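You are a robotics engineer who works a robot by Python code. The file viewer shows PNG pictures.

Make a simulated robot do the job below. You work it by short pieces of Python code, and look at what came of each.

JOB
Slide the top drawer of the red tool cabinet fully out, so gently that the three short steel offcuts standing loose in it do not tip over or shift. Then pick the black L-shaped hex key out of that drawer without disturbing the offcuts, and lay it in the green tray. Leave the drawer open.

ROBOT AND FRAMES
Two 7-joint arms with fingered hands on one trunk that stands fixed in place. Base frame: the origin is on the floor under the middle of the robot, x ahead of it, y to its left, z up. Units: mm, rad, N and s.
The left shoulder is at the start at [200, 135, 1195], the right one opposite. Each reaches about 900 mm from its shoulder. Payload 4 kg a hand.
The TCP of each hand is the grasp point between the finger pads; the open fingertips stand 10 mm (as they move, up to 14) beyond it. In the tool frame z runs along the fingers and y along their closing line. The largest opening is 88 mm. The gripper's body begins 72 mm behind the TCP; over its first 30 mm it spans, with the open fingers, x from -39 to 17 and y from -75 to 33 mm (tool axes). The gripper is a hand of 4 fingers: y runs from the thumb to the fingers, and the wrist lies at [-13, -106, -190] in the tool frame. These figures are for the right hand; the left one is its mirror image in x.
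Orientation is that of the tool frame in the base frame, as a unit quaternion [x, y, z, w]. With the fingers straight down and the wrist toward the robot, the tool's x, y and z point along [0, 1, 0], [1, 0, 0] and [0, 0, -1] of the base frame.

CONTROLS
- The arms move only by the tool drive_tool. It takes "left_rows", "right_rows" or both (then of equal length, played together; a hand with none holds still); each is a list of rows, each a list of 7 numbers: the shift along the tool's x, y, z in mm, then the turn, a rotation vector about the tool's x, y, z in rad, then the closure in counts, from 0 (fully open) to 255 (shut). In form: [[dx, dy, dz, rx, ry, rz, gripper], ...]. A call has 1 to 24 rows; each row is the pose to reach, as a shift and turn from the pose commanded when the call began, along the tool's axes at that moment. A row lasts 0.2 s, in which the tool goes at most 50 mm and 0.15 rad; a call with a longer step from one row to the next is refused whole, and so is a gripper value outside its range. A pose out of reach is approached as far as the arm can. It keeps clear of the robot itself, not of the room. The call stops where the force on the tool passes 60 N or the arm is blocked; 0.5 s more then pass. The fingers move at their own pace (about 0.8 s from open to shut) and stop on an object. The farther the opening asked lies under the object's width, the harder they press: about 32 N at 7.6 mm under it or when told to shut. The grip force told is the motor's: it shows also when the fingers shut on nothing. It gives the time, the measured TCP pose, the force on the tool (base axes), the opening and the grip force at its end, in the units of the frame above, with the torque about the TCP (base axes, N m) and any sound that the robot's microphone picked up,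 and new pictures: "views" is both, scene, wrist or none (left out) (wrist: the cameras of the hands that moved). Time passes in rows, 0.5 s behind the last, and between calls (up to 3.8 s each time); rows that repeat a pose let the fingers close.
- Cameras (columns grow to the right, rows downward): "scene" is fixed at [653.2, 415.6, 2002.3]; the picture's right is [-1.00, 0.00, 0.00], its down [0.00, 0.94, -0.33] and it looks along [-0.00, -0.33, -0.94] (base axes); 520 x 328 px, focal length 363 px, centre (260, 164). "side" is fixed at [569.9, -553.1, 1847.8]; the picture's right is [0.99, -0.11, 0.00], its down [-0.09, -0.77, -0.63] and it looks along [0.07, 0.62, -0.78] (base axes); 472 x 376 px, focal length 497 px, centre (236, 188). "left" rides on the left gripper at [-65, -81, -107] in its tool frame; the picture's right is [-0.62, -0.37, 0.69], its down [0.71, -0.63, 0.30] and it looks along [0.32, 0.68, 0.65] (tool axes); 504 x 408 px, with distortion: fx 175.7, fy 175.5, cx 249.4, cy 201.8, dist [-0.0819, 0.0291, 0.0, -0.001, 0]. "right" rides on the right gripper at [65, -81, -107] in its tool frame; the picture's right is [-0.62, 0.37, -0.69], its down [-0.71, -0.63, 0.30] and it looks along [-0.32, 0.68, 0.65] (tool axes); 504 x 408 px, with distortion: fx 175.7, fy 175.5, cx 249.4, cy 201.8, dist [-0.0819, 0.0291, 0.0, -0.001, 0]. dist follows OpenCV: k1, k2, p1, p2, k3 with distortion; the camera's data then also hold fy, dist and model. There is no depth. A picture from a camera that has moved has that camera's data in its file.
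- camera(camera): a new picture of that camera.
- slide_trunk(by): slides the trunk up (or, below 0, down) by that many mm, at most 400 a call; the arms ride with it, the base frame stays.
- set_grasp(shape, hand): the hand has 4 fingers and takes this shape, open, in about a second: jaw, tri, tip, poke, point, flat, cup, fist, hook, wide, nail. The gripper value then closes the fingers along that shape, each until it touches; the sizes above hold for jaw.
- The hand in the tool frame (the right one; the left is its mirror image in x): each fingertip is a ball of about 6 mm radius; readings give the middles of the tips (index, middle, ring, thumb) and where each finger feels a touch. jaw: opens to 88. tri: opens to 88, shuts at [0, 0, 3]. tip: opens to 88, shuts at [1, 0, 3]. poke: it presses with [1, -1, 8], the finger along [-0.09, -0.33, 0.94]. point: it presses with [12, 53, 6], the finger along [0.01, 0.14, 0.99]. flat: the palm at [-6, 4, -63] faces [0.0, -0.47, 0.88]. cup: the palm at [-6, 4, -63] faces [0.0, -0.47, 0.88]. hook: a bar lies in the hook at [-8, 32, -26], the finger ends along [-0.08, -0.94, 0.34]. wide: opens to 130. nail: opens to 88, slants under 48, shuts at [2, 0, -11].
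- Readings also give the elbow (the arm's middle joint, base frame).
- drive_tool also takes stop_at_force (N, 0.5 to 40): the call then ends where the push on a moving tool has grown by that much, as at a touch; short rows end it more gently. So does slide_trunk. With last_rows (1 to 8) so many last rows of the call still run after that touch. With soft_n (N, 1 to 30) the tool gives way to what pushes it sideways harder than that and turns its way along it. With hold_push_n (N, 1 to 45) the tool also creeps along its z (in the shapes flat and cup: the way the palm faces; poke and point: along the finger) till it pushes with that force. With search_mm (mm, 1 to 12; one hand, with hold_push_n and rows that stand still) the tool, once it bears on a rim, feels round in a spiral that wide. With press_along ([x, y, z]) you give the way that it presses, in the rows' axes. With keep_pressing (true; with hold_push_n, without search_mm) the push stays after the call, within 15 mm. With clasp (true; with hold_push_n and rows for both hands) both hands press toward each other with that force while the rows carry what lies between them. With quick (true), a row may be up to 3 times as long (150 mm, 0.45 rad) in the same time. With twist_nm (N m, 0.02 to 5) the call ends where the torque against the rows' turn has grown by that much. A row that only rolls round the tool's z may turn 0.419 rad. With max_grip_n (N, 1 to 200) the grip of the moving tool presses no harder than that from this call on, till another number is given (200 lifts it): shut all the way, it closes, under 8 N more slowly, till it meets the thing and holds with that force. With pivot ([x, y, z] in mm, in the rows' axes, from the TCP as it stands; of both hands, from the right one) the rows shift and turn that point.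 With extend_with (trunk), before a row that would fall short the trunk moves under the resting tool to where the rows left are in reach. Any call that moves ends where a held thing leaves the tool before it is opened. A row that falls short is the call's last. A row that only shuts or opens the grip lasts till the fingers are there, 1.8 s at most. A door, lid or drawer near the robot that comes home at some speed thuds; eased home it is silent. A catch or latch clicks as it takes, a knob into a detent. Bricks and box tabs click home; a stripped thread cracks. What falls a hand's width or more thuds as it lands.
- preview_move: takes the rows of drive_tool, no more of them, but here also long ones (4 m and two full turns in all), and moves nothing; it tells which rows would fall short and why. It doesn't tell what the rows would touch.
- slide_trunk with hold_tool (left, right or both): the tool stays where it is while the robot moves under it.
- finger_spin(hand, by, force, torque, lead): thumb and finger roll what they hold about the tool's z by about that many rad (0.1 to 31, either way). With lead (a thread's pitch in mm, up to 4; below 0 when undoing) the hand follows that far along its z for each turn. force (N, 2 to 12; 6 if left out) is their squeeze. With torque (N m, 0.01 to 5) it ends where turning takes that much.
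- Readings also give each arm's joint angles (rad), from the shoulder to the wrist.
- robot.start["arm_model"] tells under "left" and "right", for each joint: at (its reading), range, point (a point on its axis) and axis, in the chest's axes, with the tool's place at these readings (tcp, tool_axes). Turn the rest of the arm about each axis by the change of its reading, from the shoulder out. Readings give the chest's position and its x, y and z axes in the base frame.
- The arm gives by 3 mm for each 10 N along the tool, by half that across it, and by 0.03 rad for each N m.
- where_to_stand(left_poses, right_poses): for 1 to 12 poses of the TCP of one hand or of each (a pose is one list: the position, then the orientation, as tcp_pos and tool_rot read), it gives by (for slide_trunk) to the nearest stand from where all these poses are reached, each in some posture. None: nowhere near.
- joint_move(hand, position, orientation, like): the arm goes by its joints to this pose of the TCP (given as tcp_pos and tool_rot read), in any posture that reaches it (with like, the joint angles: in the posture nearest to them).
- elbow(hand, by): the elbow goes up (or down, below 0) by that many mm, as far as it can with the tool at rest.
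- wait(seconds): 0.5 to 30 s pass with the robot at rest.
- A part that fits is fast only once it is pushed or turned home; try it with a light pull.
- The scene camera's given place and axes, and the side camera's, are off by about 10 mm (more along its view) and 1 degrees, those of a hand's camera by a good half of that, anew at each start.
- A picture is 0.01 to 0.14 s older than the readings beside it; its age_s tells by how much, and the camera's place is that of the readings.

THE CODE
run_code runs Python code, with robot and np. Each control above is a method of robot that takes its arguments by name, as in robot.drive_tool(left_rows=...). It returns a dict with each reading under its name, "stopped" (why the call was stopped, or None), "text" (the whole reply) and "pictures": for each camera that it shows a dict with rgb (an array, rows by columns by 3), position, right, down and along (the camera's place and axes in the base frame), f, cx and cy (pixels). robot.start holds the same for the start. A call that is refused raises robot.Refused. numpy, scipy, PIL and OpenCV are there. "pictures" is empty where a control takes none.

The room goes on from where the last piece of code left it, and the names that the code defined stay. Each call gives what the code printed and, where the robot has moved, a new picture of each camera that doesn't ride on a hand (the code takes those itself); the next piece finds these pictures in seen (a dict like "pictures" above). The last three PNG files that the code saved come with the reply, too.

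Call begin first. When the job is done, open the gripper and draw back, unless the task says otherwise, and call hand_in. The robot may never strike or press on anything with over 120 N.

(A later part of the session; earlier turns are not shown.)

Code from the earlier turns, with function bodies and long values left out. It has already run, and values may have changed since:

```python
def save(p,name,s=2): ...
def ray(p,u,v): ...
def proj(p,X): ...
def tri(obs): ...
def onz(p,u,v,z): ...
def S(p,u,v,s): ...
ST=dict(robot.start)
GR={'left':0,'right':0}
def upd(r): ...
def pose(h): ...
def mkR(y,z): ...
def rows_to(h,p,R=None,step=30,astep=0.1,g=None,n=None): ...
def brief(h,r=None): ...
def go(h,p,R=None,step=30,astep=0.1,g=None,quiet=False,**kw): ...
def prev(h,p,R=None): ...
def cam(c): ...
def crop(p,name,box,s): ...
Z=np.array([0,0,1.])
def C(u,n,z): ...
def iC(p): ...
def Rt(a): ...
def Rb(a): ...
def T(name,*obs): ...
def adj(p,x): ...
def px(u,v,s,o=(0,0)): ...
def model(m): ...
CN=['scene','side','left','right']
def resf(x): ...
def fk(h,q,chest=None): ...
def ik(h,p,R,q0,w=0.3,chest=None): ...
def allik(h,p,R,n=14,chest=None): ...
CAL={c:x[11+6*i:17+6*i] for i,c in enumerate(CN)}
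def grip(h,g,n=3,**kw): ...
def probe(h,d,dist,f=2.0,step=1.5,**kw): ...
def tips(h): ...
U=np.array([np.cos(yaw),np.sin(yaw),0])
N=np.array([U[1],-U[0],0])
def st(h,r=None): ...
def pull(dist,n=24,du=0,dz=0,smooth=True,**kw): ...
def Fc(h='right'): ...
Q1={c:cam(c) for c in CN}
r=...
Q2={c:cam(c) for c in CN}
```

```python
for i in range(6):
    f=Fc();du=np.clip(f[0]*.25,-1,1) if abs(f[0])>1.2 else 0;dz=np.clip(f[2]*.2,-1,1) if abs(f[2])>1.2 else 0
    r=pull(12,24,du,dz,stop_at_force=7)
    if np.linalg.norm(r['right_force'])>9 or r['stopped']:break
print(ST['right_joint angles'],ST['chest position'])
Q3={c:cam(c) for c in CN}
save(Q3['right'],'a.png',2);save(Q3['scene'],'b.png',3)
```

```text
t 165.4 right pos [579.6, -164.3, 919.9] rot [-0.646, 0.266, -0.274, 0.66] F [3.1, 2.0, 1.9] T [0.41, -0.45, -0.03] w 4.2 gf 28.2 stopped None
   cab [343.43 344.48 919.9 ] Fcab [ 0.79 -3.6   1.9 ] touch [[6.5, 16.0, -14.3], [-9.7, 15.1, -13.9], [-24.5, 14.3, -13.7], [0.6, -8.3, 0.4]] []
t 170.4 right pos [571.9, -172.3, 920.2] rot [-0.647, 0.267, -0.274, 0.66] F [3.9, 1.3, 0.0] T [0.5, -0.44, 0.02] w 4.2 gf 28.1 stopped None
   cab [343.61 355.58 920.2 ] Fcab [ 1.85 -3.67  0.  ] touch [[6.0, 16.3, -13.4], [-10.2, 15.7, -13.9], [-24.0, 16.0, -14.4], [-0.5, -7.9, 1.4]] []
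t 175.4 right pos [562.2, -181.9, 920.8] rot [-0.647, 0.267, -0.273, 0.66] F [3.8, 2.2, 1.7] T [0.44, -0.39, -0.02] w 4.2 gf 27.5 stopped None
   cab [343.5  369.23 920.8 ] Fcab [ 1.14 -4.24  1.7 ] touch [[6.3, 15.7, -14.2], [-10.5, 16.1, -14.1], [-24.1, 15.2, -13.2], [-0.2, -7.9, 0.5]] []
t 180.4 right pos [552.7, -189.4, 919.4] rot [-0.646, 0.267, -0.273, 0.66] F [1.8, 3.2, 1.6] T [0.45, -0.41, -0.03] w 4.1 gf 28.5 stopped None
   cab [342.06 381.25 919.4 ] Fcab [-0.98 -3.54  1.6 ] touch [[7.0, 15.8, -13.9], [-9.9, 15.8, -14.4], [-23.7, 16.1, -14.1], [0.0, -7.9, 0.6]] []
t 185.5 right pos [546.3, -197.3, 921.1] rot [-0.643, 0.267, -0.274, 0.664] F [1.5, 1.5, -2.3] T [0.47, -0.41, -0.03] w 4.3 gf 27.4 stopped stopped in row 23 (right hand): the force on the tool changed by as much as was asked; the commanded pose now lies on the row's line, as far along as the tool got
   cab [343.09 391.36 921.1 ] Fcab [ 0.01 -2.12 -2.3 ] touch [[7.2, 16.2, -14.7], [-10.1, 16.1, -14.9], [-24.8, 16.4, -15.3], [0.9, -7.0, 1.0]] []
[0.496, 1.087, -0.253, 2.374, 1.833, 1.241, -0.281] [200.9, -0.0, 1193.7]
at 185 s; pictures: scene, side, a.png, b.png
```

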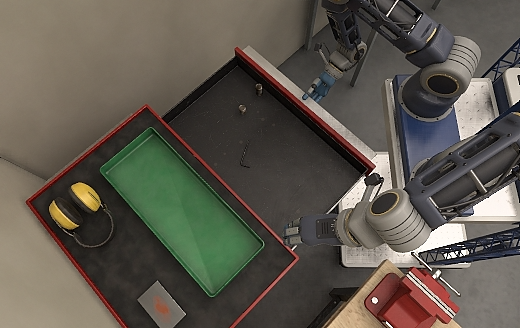

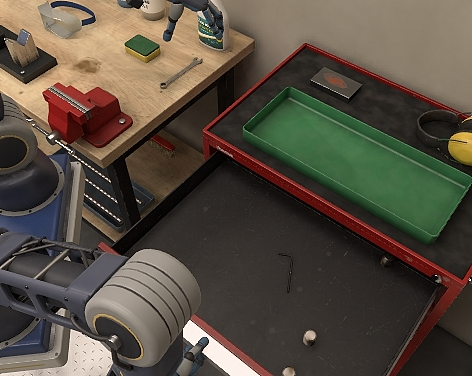

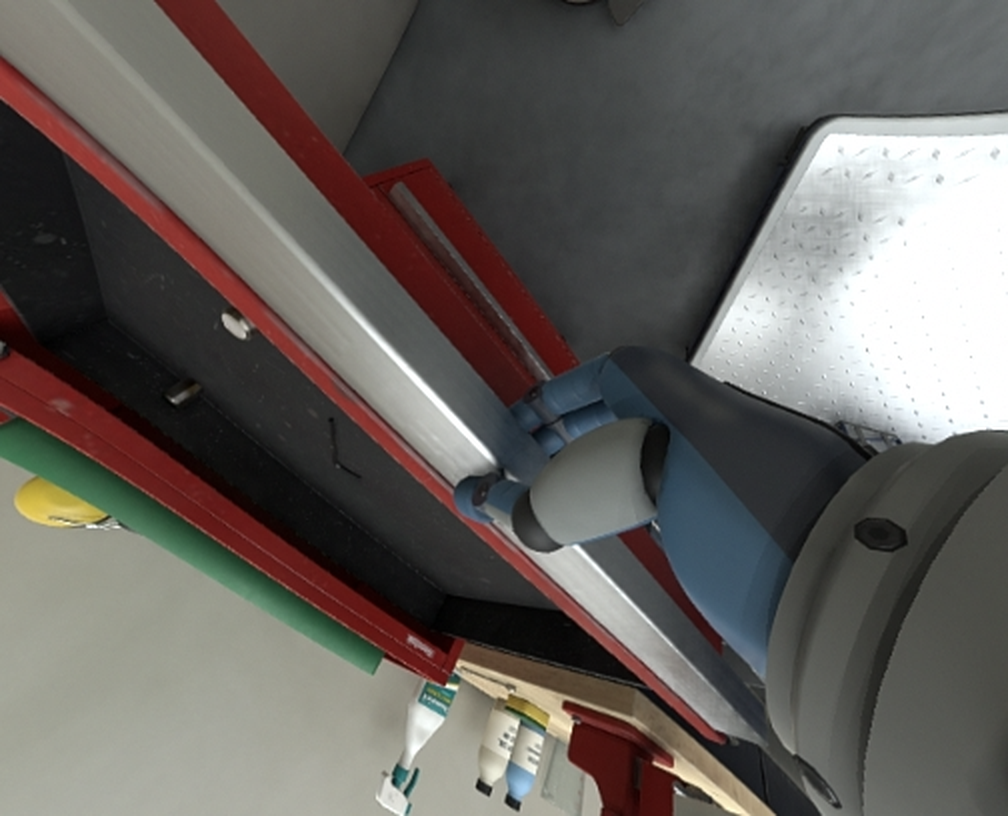

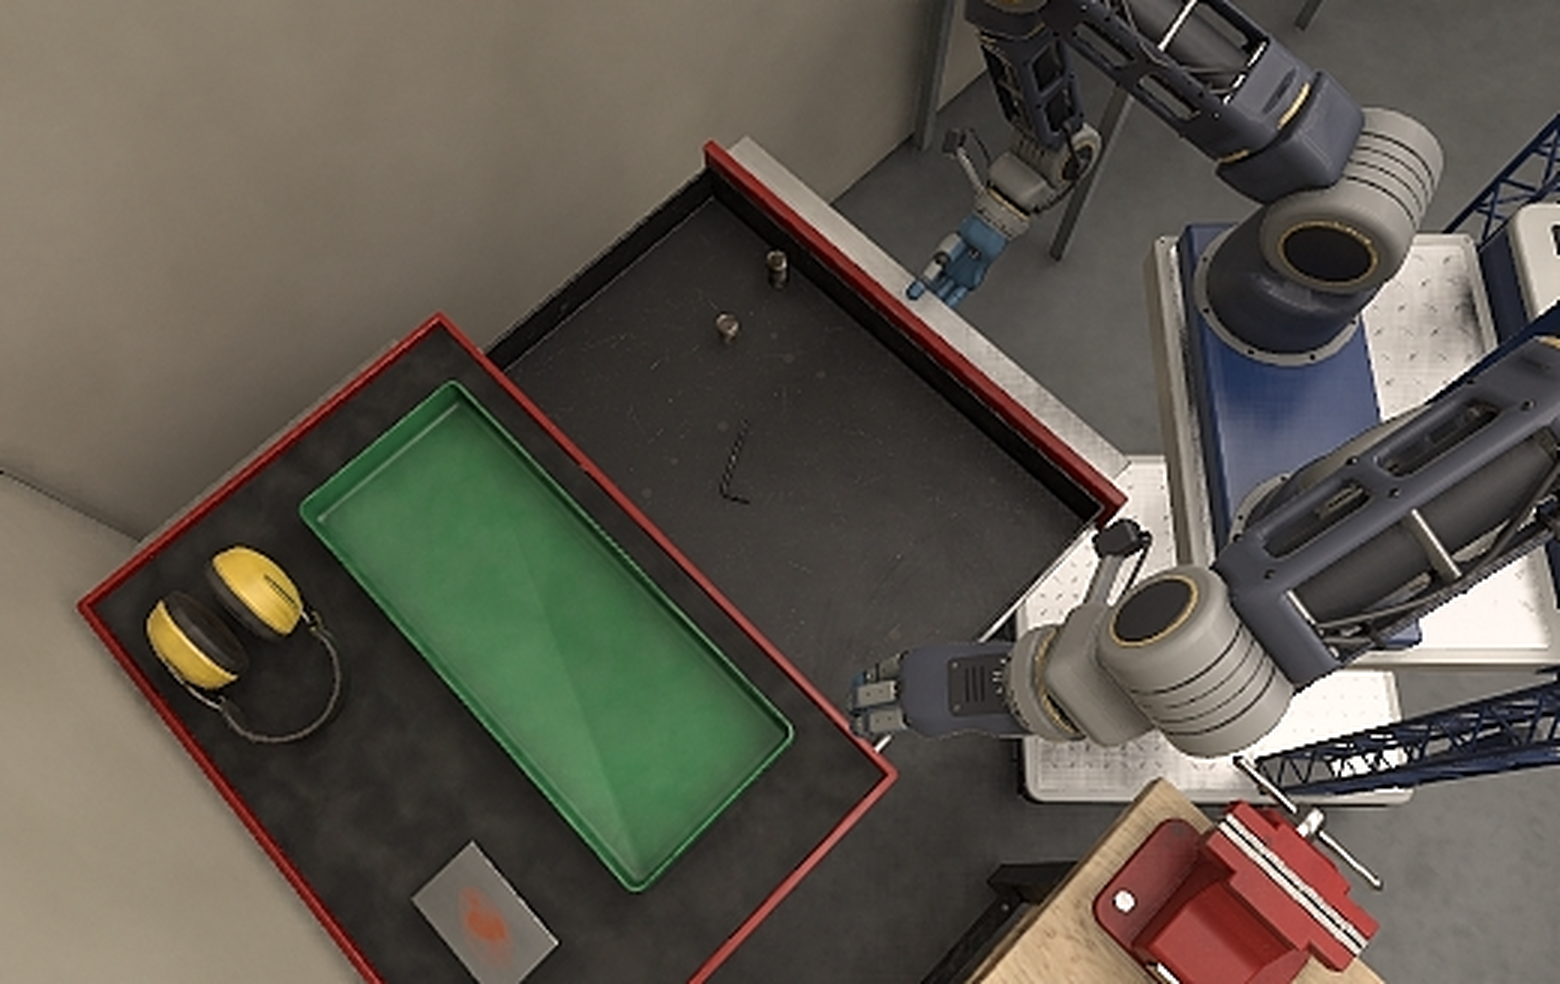

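```python
for i in range(6):
    r=pull(1.5,12,smooth=False)
    if np.linalg.norm(r['right_force'])>15 or r['stopped']:break
print(r['right_fingertips'])
Q4={c:cam(c) for c in CN}
save(Q4['side'],'a.png',3)
```

```text
t 187.9 right pos [546.3, -197.5, 920.8] rot [-0.645, 0.267, -0.274, 0.661] F [1.4, 2.2, 3.5] T [0.46, -0.4, -0.01] w 4.3 gf 28.1 stopped None
   cab [343.23 391.5  920.8 ] Fcab [-0.56 -2.55  3.5 ] touch [[7.1, 16.5, -14.8], [-9.8, 16.2, -14.8], [-24.7, 15.8, -13.8], [0.1, -8.5, 1.8]] []
t 190.6 right pos [546.0, -197.6, 920.9] rot [-0.645, 0.267, -0.274, 0.662] F [4.3, 5.4, -1.0] T [0.48, -0.43, -0.02] w 4.3 gf 28.1 stopped None
   cab [343.09 391.78 920.9 ] Fcab [-0.76 -6.86 -1.  ] touch [[7.4, 16.0, -14.2], [-10.1, 16.4, -14.4], [-25.0, 16.0, -13.5], [0.0, -8.4, 1.4]] []
t 193.1 right pos [545.2, -197.1, 919.6] rot [-0.645, 0.266, -0.273, 0.662] F [7.5, 8.1, -2.6] T [0.47, -0.5, -0.06] w 3.9 gf 28.0 stopped None
   cab [342.17 391.99 919.6 ] Fcab [ -0.4  -11.03  -2.6 ] touch [[8.1, 15.5, -14.4], [-8.8, 15.9, -14.2], [-25.3, 16.0, -14.0], [0.9, -7.8, 1.2]] []
t 195.7 right pos [546.0, -197.0, 919.9] rot [-0.645, 0.264, -0.276, 0.662] F [10.2, 8.3, 0.2] T [0.42, -0.51, -0.06] w 3.9 gf 27.6 stopped None
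   cab [342.67 391.36 919.9 ] Fcab [  1.38 -13.08   0.2 ] touch [[5.2, 16.0, -13.9], [-9.7, 15.9, -15.2], [-25.3, 15.7, -13.6], [-0.3, -7.7, 1.4]] []
t 198.2 right pos [546.0, -197.3, 919.7] rot [-0.645, 0.264, -0.276, 0.662] F [14.1, 10.7, -5.8] T [0.46, -0.58, -0.12] w 3.9 gf 27.5 stopped None
   cab [342.88 391.57 919.7 ] Fcab [  2.45 -17.53  -5.8 ] touch [[6.1, 15.7, -13.9], [-13.8, 15.7, -12.6], [-23.6, 17.7, -13.1], [-0.6, -6.9, 2.3]] []
[[3.9, 8.2, 1.8], [-11.0, 2.2, 1.7], [-23.1, 6.7, -0.4], [-0.3, -10.9, 1.9]]
at 198 s; pictures: scene, side, a.png
```

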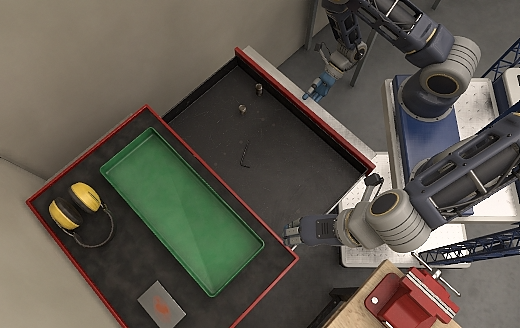

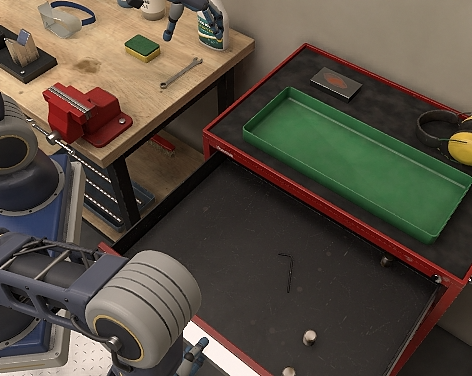

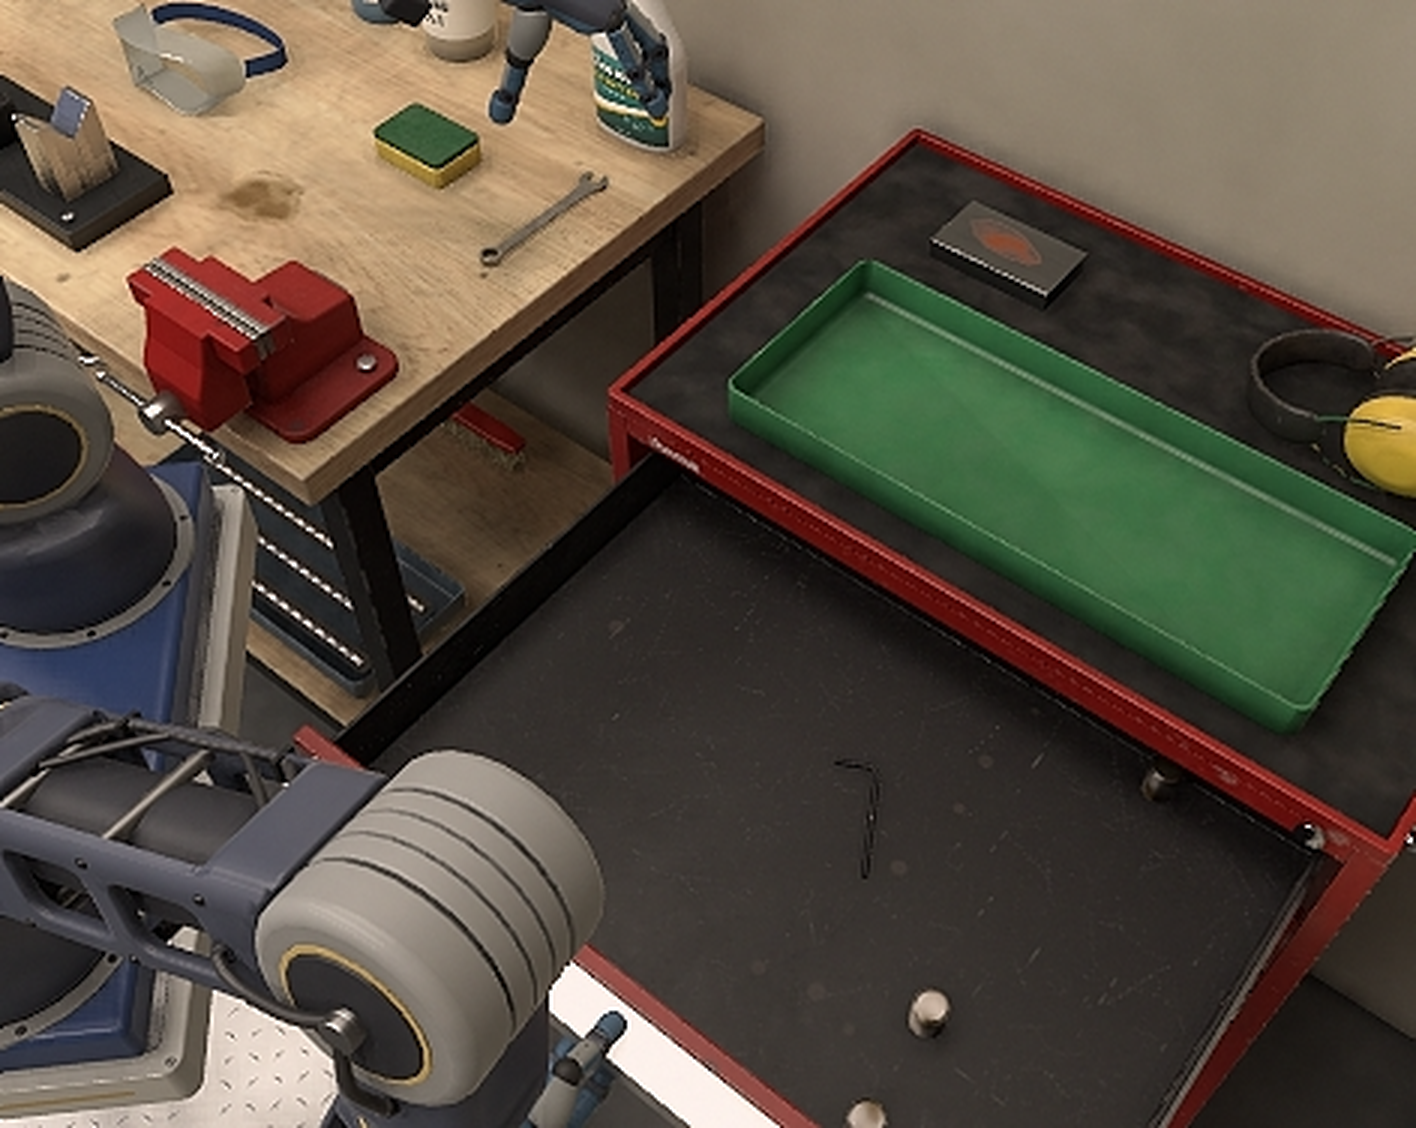

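```python
r=pull(-4,16,smooth=False)
r=grip('right',255,4,max_grip_n=15);st('right',r)
r=grip('right',255,4,max_grip_n=6);st('right',r)
gs=np.linspace(245,100,20)
r=upd(robot.drive_tool(right_rows=[[0,0,0,0,0,0,int(g)] for g in gs]+[[0,0,0,0,0,0,100]]*2));GR['right']=100;st('right',r);print(r['right_fingertips'])
Q5={c:cam(c) for c in CN}
save(Q5['right'],'a.png',2)
```

```text
t 201.5 right pos [546.4, -196.9, 919.7] rot [-0.645, 0.266, -0.276, 0.661] F [8.8, 5.4, -2.5] T [0.44, -0.57, -0.04] w 4.3 gf 28.1 stopped None
   cab [342.88 391.01 919.7 ] Fcab [  2.43 -10.03  -2.5 ] touch [[6.1, 16.4, -13.7], [-14.0, 15.5, -12.5], [-23.5, 17.1, -13.8], [0.4, -8.0, 2.4]] []
t 202.8 right pos [545.7, -196.9, 919.4] rot [-0.647, 0.266, -0.274, 0.66] F [6.7, 5.8, -2.7] T [0.32, -0.34, -0.01] w 4.5 gf 15.0 stopped None
   cab [342.38 391.5  919.4 ] Fcab [ 0.66 -8.84 -2.7 ] touch [[6.9, 15.2, -13.8], [-10.1, 15.1, -13.4], [-25.5, 14.6, -13.1], [0.0, -7.8, 2.0]] []
t 204.1 right pos [544.4, -197.5, 919.4] rot [-0.65, 0.268, -0.273, 0.657] F [5.6, 3.9, -2.5] T [0.18, -0.17, 0.05] w 7.3 gf 6.1 stopped None
   cab [341.89 392.84 919.4 ] Fcab [ 1.22 -6.71 -2.5 ] touch [[5.9, 15.2, -13.1], [-9.5, 14.9, -13.0], [-24.0, 14.6, -13.5], [0.3, -9.5, 2.4]] []
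t 211.2 right pos [544.7, -197.4, 919.4] rot [-0.648, 0.267, -0.273, 0.659] F [0.3, 0.3, 0.0] T [-0.01, -0.01, 0.01] w 53.4 gf 0.1 stopped None
   cab [342.03 392.56 919.4 ] Fcab [ 0.   -0.42  0.  ] touch None []
[[4.3, 32.3, 2.8], [-9.1, 31.6, 3.3], [-23.3, 33.8, 0.2], [-0.7, -32.9, 3.0]]
at 211 s; pictures: scene, side, a.png
```

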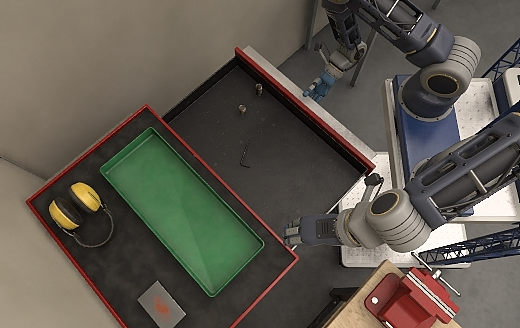

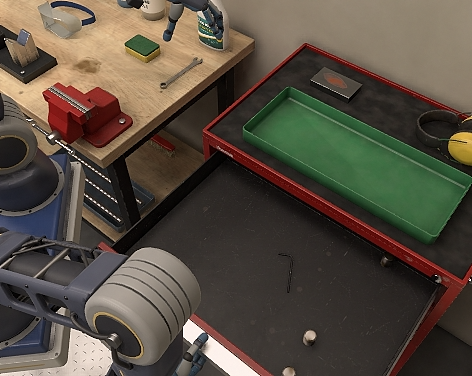

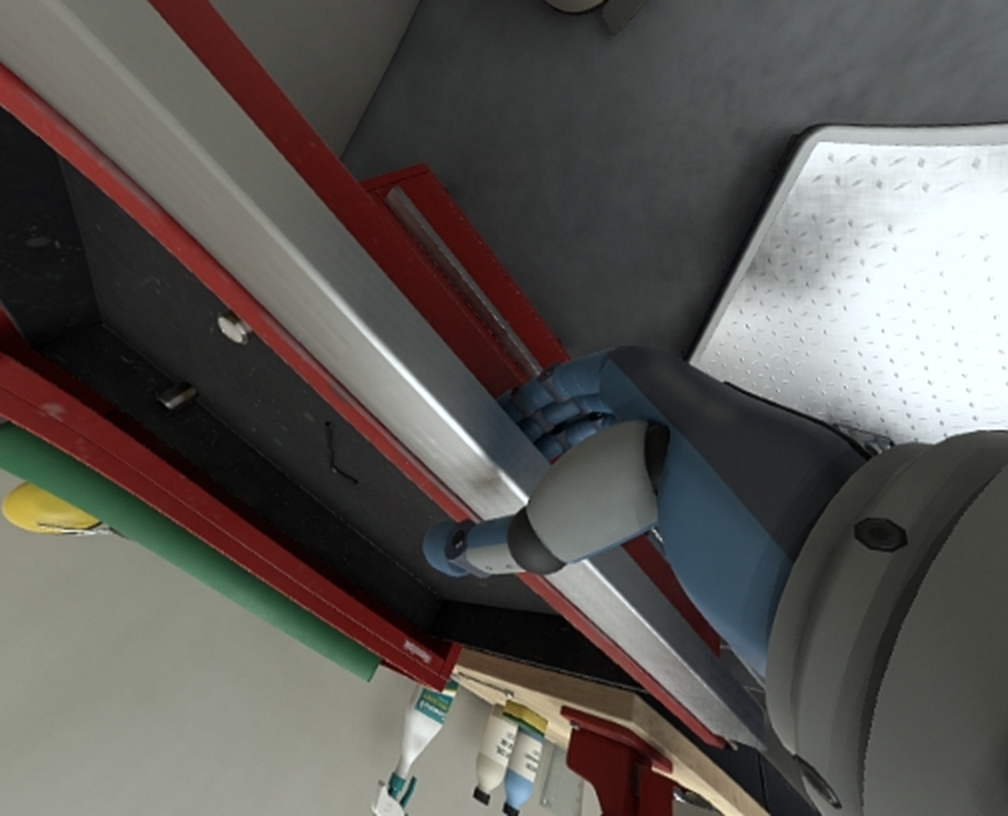

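```python
prev('right',C(343,445,914),Rb(0))
r=go('right',C(343,440,914),Rb(0),step=4,stop_at_force=4);st('right',r)
prev('right',C(380,440,1060),Rb(0))
def ca(p,c):return adj(p,CAL[c])
a,b,c_,l=ca(Q3['scene'],'scene'),ca(Q4['side'],'side'),ca(Q5['right'],'right'),ca(Q5['left'],'left')
K1=T('long end',(a,748,420,3),(b,865,880,3),(c_,328,422,2))
K2=T('bend',(a,722,494,3),(b,877,768,3),(c_,333,468,2))
K3=T('short end',(a,750,502,3),(b,836,763,3),(c_,357,482,2))
T('off1 top',(a,777,260,3),(b,866,1112,3));T('off2 top',(a,727,322,3),(b,931,1004,3),(c_,230,328,2));T('off3 bot',(b,1155,790,3),(c_,190,390,2))
print(np.linalg.norm(K1-K2),np.linalg.norm(K3-K2),np.degrees(np.arctan2(*(K1-K2)[[1,0]])))
```

```text
every row is in reach
right fingertips at the last pose, as now bent (base frame): [[513.0, -240.0, 882.0], [503.0, -230.0, 882.0], [491.0, -222.0, 881.0], [510.0, -235.0, 947.0]]
t 214.0 right pos [510.3, -234.5, 914.7] rot [0.658, -0.272, 0.272, -0.647] F [0.6, -0.4, 1.2] T [0.0, -0.01, -0.01] w 53.4 gf 0.1 stopped None
t 214.0 right pos [510.3, -234.5, 914.7] rot [0.658, -0.272, 0.272, -0.647] F [0.6, -0.4, 1.2] T [0.0, -0.01, -0.01] w 53.4 gf 0.1 stopped None
   cab [343.8  443.12 914.7 ] Fcab [ 0.71 -0.14  1.2 ] touch None []
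every row is in reach
right fingertips at the last pose, as now bent (base frame): [[545.0, -259.0, 1027.0], [535.0, -250.0, 1027.0], [523.0, -242.0, 1026.0], [542.0, -256.0, 1092.0]]
long end [734.  -77.7 852.8] [391.81 174.19 852.8 ] [0.6, 1.8, 2.3]
bend [760.4  12.8 852.6] [346.71  91.41 852.6 ] [1.3, 0.3, 1.5]
short end [729.4  21.5 852.3] [318.59 107.11 852.3 ] [0.5, 1.0, 1.4]
off1 top [ 701.4 -259.5  900. ] [496.92 326.07 900.  ] [1.4, 1.4]
off2 top [ 758.7 -187.4  879.8] [486.69 234.55 879.8 ] [2.6, 0.3, 2.4]
off3 bot [966.6 -28.5 852.9] [522.02 -24.73 852.9 ] [1.3, 1.3]
94.27221223669252 32.19906830950237 -106.26263579196261
at 214 s; pictures: scene, side
```

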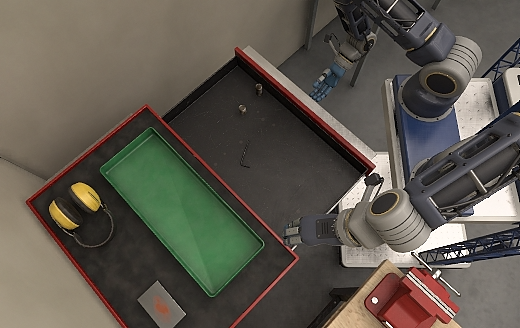

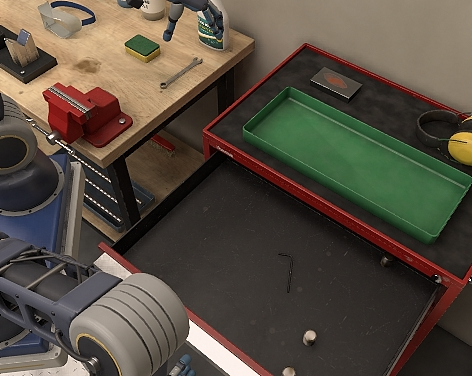

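```python
r=go('right',C(343,455,914),Rb(0),step=8,stop_at_force=5)
r=go('right',C(400,460,1060),Rb(0),step=20,stop_at_force=8)
print(ST['right_joint angles'],ST['right_elbow'])
r=upd(robot.set_grasp(shape='nail',hand='left'));print(r['left_fingertips'],r['left_gripper_width'])
kd=(K2-K1);kd[2]=0;kd/=np.linalg.norm(kd);ky=np.array([kd[1],-kd[0],0]);print(kd,ky)
G=K2-kd*36
Rk=mkR(ky,-Z)
prev('left',[G[0]-30,G[1]+10,1080],Rk)
```

```text
t 215.0 right pos [501.8, -242.3, 914.5] rot [-0.653, 0.272, -0.266, 0.655] F [-0.5, 0.4, 0.1] T [0.0, -0.02, 0.02] w 53.4 gf 0.1 stopped None
t 222.0 right pos [538.5, -286.6, 1059.6] rot [0.655, -0.269, 0.27, -0.653] F [0.1, -0.3, 0.2] T [0.01, 0.0, -0.02] w 53.4 gf 0.0 stopped None
[0.517, 0.67, -0.511, 2.327, 1.375, 1.262, 0.168] [405.7, -273.8, 1456.5]
[[-0.2, 48.0, 2.4], [7.7, -1.8, -35.5], [22.0, -6.9, -42.7], [-0.4, -50.0, 1.0]] 85.9
[0.28 0.96 0.  ] [ 0.96 -0.28  0.  ]
every row is in reach
left fingertips at the last pose, as now bent (base frame): [[765.0, -25.0, 1080.0], [719.0, -3.0, 1116.0], [718.0, 12.0, 1123.0], [671.0, 3.0, 1080.0]]
at 223 s; pictures: scene, side
```

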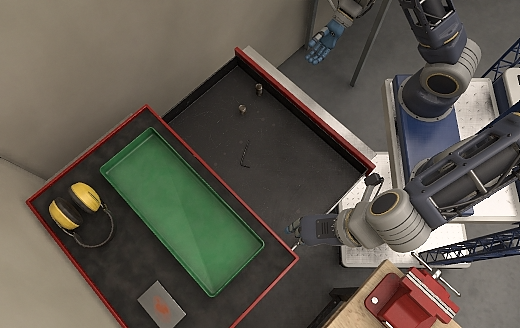

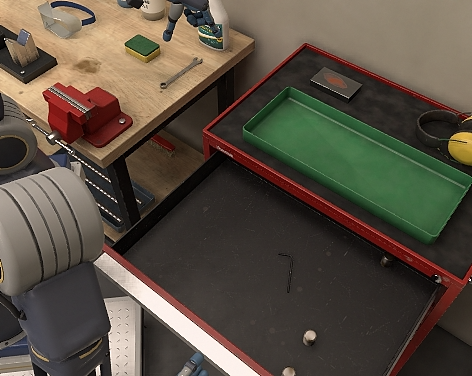

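```python
REF={c:cam(c) for c in ('scene','side')}
r=go('left',[G[0]-30,G[1]+10,1080],Rk)
print(ST['left_joint angles'],ST['left_elbow'],ST['chest position'])
for g in (150,190,205):
    r=grip('left',g,4);print(g,r['left_gripper_width'],r['left_fingertips'])
L1=cam('left')
r=go('left',[G[0],G[1],950],Rk,step=15)
L2=cam('left')
print(ST['left_joint angles'],ST['left_elbow'],ST['chest position'])
save(L1,'a.png',2.5);save(L2,'b.png',2.5)
```

```text
t 226.0 left pos [720.8, -13.2, 1079.8] rot [0.8, 0.6, 0.0, -0.002] F [0.6, 0.7, -0.1] T [-0.02, -0.06, 0.03] w 85.9 gf 0.1 stopped None
[-0.248, 0.49, 0.0, 1.962, 0.449, 0.051, -0.48] [396.9, 84.4, 1497.8] [201.6, -0.5, 1192.4]
150 36.4 [[-0.2, 23.5, -11.4], [7.6, -2.7, -39.8], [21.2, -5.8, -47.7], [0.5, -25.1, -10.3]]
190 21.9 [[-2.5, 17.1, -10.2], [6.7, -3.3, -39.6], [21.2, -5.8, -47.7], [-1.3, -17.9, -10.7]]
205 17.7 [[-2.3, 14.1, -10.4], [6.4, -3.2, -40.6], [21.2, -5.8, -47.7], [-2.0, -15.2, -12.3]]
t 233.8 left pos [750.0, -20.7, 950.5] rot [0.8, 0.6, 0.0, -0.002] F [0.6, -0.3, -0.9] T [0.01, 0.03, 0.02] w 17.7 gf 0.0 stopped None
[-0.117, 0.833, 0.173, 1.857, 0.372, -0.201, -0.482] [488.1, 94.0, 1411.4] [201.7, -0.5, 1192.4]
at 234 s; pictures: scene, side, a.png, b.png
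```

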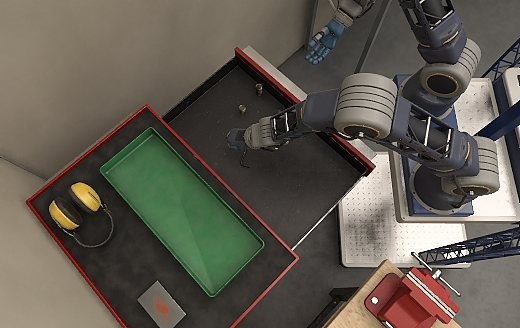

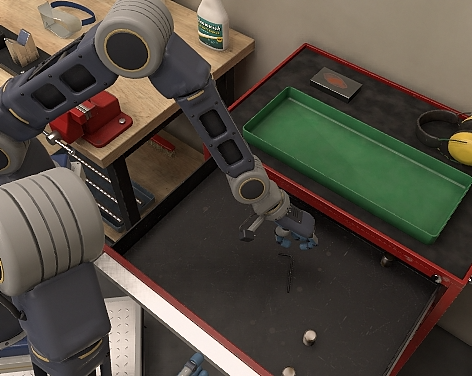

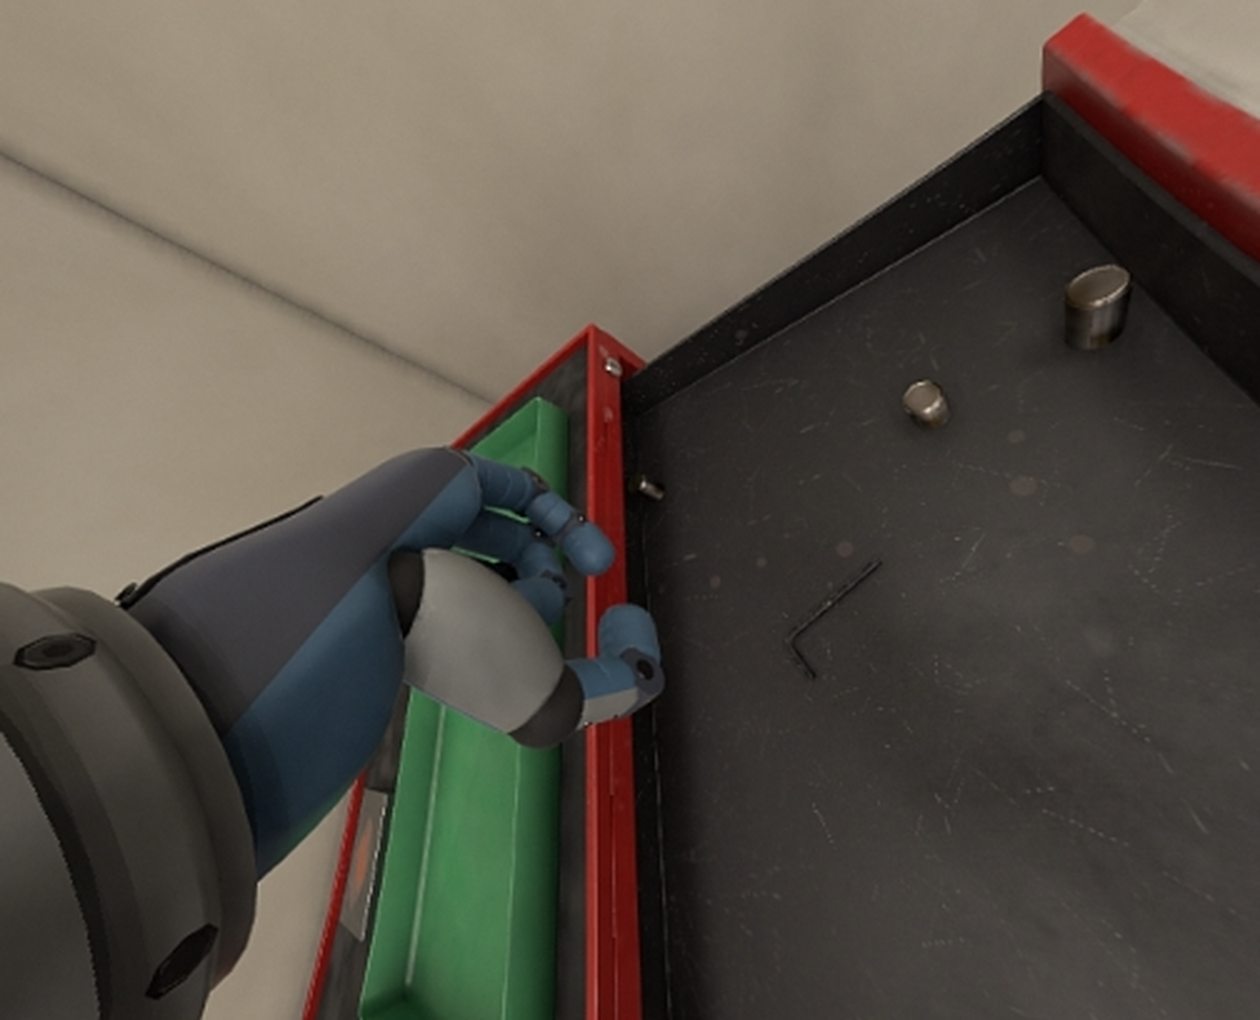

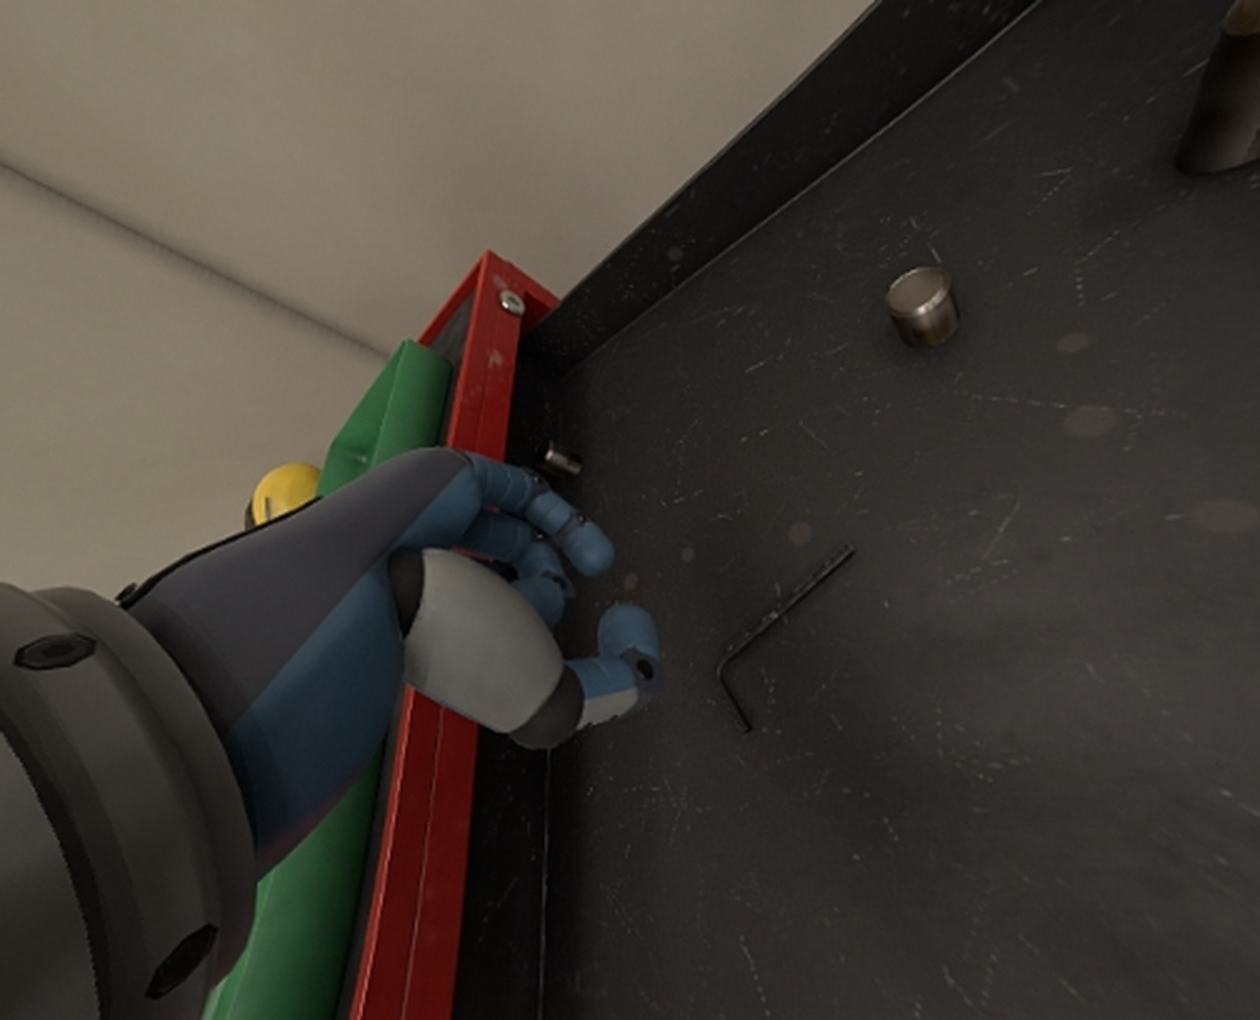

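```python
l1,l2=ca(L1,'left'),ca(L2,'left')
T('long end',(l1,880,563,2.5),(l2,852,548,2.5));T('bend',(l1,789,640,2.5),(l2,719,669,2.5));T('short',(l1,814,678,2.5),(l2,750,731,2.5))
r=go('left',[G[0],G[1],885],Rk,step=8,stop_at_force=3)
L3=cam('left');l3=ca(L3,'left')
def bright(p,g=0.6):
    q=dict(p);q['rgb']=(255*(np.asarray(p['rgb'])/255.)**g).astype(np.uint8);return q
crop(bright(L3),'a.png',(190,160,370,340),6)
print([( (proj(l3,k)[0]-[190,160])+.5)*6 for k in (K1,K2,K3)])
print([( (proj(l3,k)[0]-[190,160])+.5)*6 for k in tips('left')])
```

```text
long end [727.8 -73.8 875.5] [384.67 175.8  875.5 ] [2.1, 2.1]
bend [765.1  13.1 842.7] [349.83  87.89 842.7 ] [0.6, 0.6]
short [732.8  24.  844.6] [319.24 102.94 844.6 ] [0.3, 0.3]
t 236.8 left pos [750.1, -22.7, 884.7] rot [0.801, 0.598, 0.0, 0.003] F [0.2, 0.8, 0.5] T [0.0, 0.01, 0.01] w 17.7 gf 0.0 stopped None
[array([775.14, 257.03]), array([366.06, 648.58]), array([447.33, 828.99])]
[array([296.05, 379.9 ]), array([108.14, 478.01]), array([ -8.74, 567.34]), array([362.64, 548.43])]
at 237 s; pictures: scene, side, a.png
```

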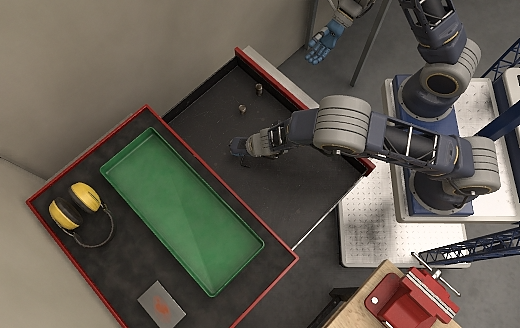

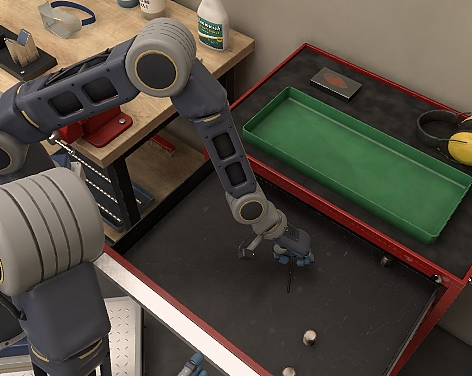

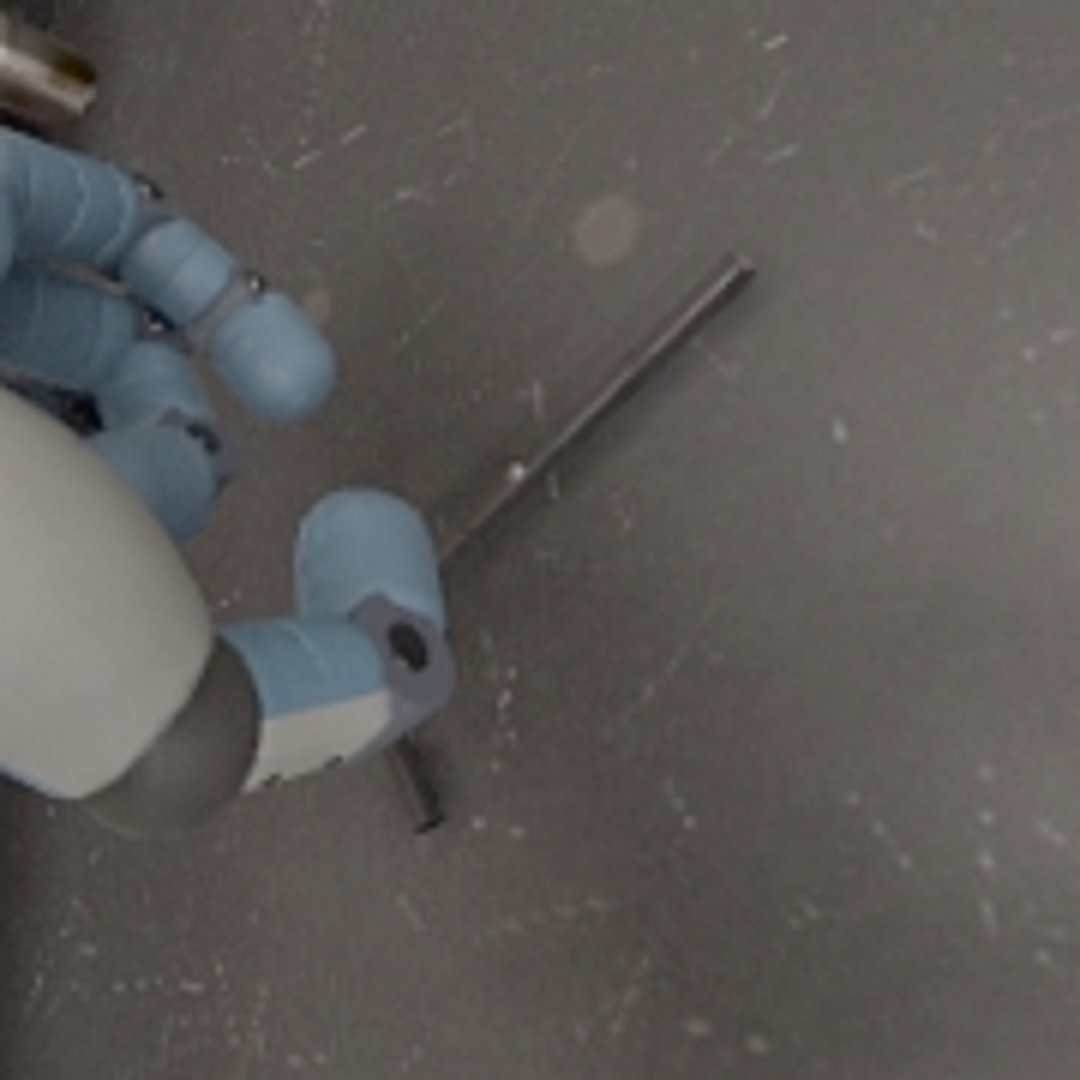

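```python
o=(190,160)
e1=px(741,264,6,o);e3=px(432,827,6,o);em=px(450,562,6,o)
print(tri([(l3,*e1),S(l2,852,548,2.5),S(l1,880,563,2.5)]),tri([(l3,*e1),S(l2,852,548,2.5),S(l1,880,563,2.5),S(b,865,880,3),S(c_,328,422,2)]))
print(tri([(l3,*e3),S(l2,750,731,2.5),S(l1,814,678,2.5)]))
for z in (848,852,856):
    print(z,onz(l3,*e1,z),onz(l3,*em,z),onz(l3,*e3,z),'|',onz(l2,*px(852,548,2.5),z),onz(l2,*px(719,669,2.5),z),onz(l2,*px(750,731,2.5),z))
# width
print(np.linalg.norm(onz(l3,*px(729,255,6,o),852)-onz(l3,*px(754,274,6,o),852)))
print(tips('left'))
```

```text
(array([732.7, -74.3, 861.8]), [0.4, 2.3, 1.9]) (array([736.3, -75.3, 851.6]), [2.3, 2.1, 2.3, 3.2, 2.3])
(array([729.3,  20.8, 855.5]), [0.6, 1.3, 0.8])
848 [740.95 -74.86 848.  ] [758.23  -7.58 848.  ] [734.01  26.18 848.  ] | [738.91 -77.34 848.  ] [762.88  10.87 848.  ] [731.81  22.55 848.  ]
852 [738.53 -74.6  852.  ] [755.34  -9.18 852.  ] [731.78  23.64 852.  ] | [737.3  -77.12 852.  ] [760.82   9.42 852.  ] [730.33  20.87 852.  ]
856 [736.11 -74.33 856.  ] [752.44 -10.79 856.  ] [729.56  21.1  856.  ] | [735.69 -76.89 856.  ] [758.75   7.96 856.  ] [728.85  19.19 856.  ]
5.269377095291692
[[762.93 -28.86 895.18]
 [748.71 -15.46 925.26]
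 [750.39  -0.5  932.3 ]
 [734.91 -20.24 896.93]]
at 237 s; pictures: none, as the robot has not moved
```

```python
kd=np.array([0.26,0.966,0]);kd/=np.linalg.norm(kd);ky=np.array([kd[1],-kd[0],0]);Rk=mkR(ky,-Z)
r=go('left',[752,-20,860],Rk,step=3,stop_at_force=3)
L4=cam('left');crop(bright(L4),'a.png',(190,160,370,340),6)
l4=ca(L4,'left');print(tips('left'))
```

```text
t 239.0 left pos [752.0, -19.8, 858.6] rot [0.793, 0.61, 0.0, 0.0] F [-0.2, -0.1, 0.5] T [0.02, -0.04, -0.01] w 17.7 gf 0.0 stopped None
[[765.04 -25.64 869.  ]
 [750.55 -12.79 899.2 ]
 [751.83   2.18 906.3 ]
 [736.8  -17.83 870.9 ]]
at 239 s; pictures: scene, side, a.png
```

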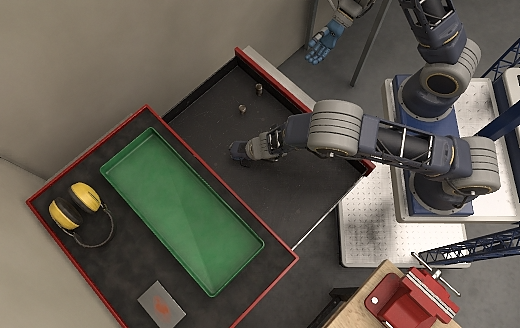

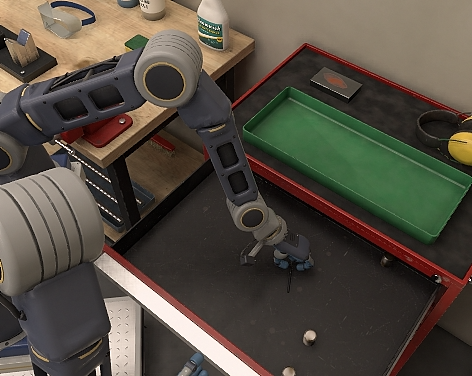

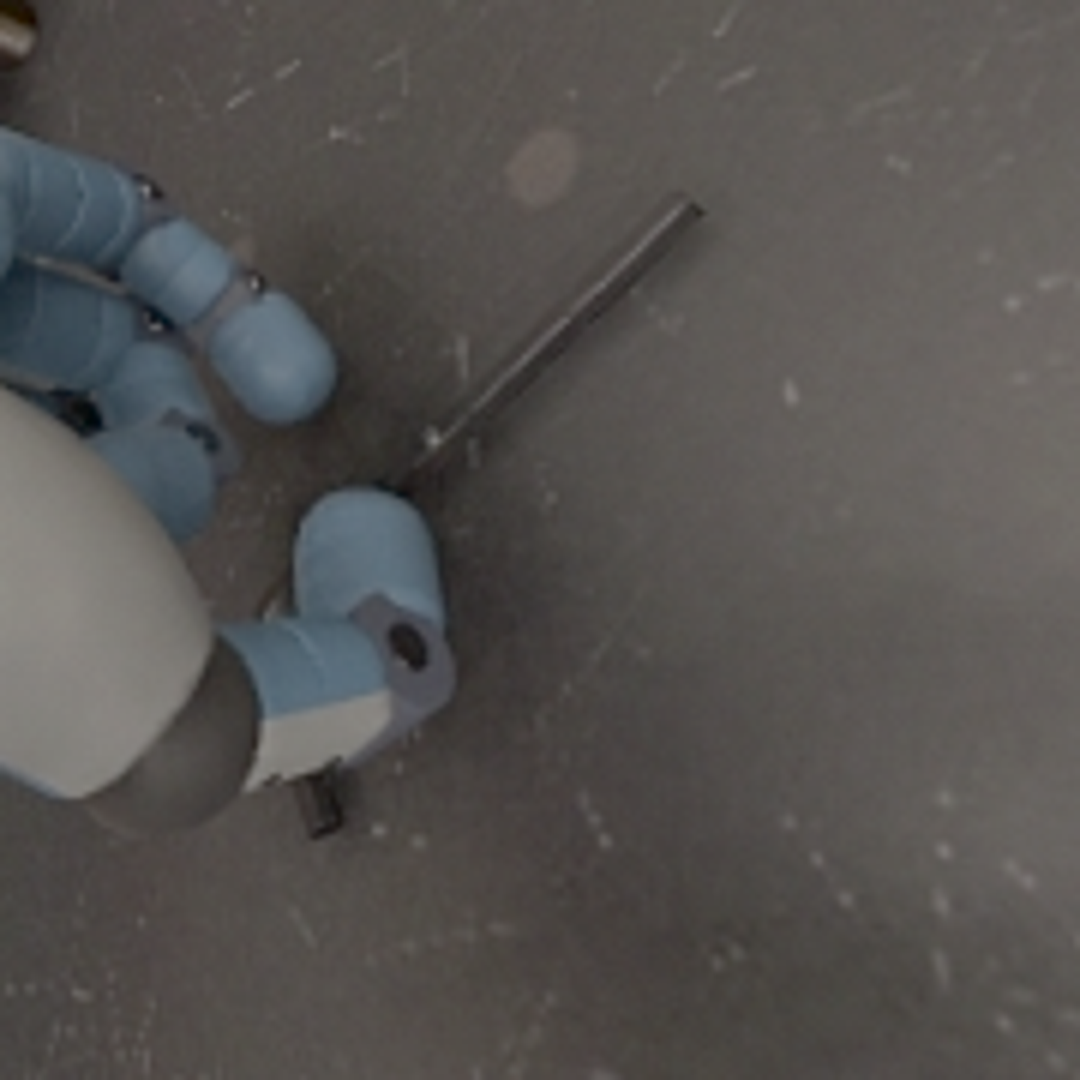

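```python
print(onz(l4,*px(692,200,6,o),853),onz(l4,*px(420,472,6,o),853),onz(l4,*px(326,834,6,o),853))
r=probe('left',-Z,18,2.5,.75);st('left',r);print(tips('left'))
L5=cam('left');crop(bright(L5),'a.png',(190,160,370,340),6)
```

```text
[737.01 -75.77 853.  ] [751.11 -24.23 853.  ] [730.9   22.33 853.  ]
t 243.7 left pos [752.7, -21.0, 848.6] rot [0.793, 0.61, 0.0, 0.0] F [0.1, 0.4, 2.3] T [0.02, -0.04, -0.01] w 17.3 gf 0.0 stopped stopped in row 21 (left hand): the force on the tool changed by as much as was asked; the commanded pose now lies on the row's line, as far along as the tool got
   cab [365.08 120.81 848.6 ]
t 243.7 left pos [752.7, -21.0, 848.6] rot [0.793, 0.61, 0.0, 0.0] F [0.1, 0.4, 2.3] T [0.02, -0.04, -0.01] w 17.3 gf 0.0 stopped stopped in row 21 (left hand): the force on the tool changed by as much as was asked; the commanded pose now lies on the row's line, as far along as the tool got
   cab [365.08 120.81 848.6 ] Fcab [-0.21 -0.35  2.3 ] touch [[-5.1, 10.7, -5.3], None, None, None] []
[[765.04 -26.76 860.  ]
 [751.25 -13.99 889.2 ]
 [752.53   0.98 896.3 ]
 [737.5  -19.03 860.9 ]]
at 244 s; pictures: scene, side, a.png
```

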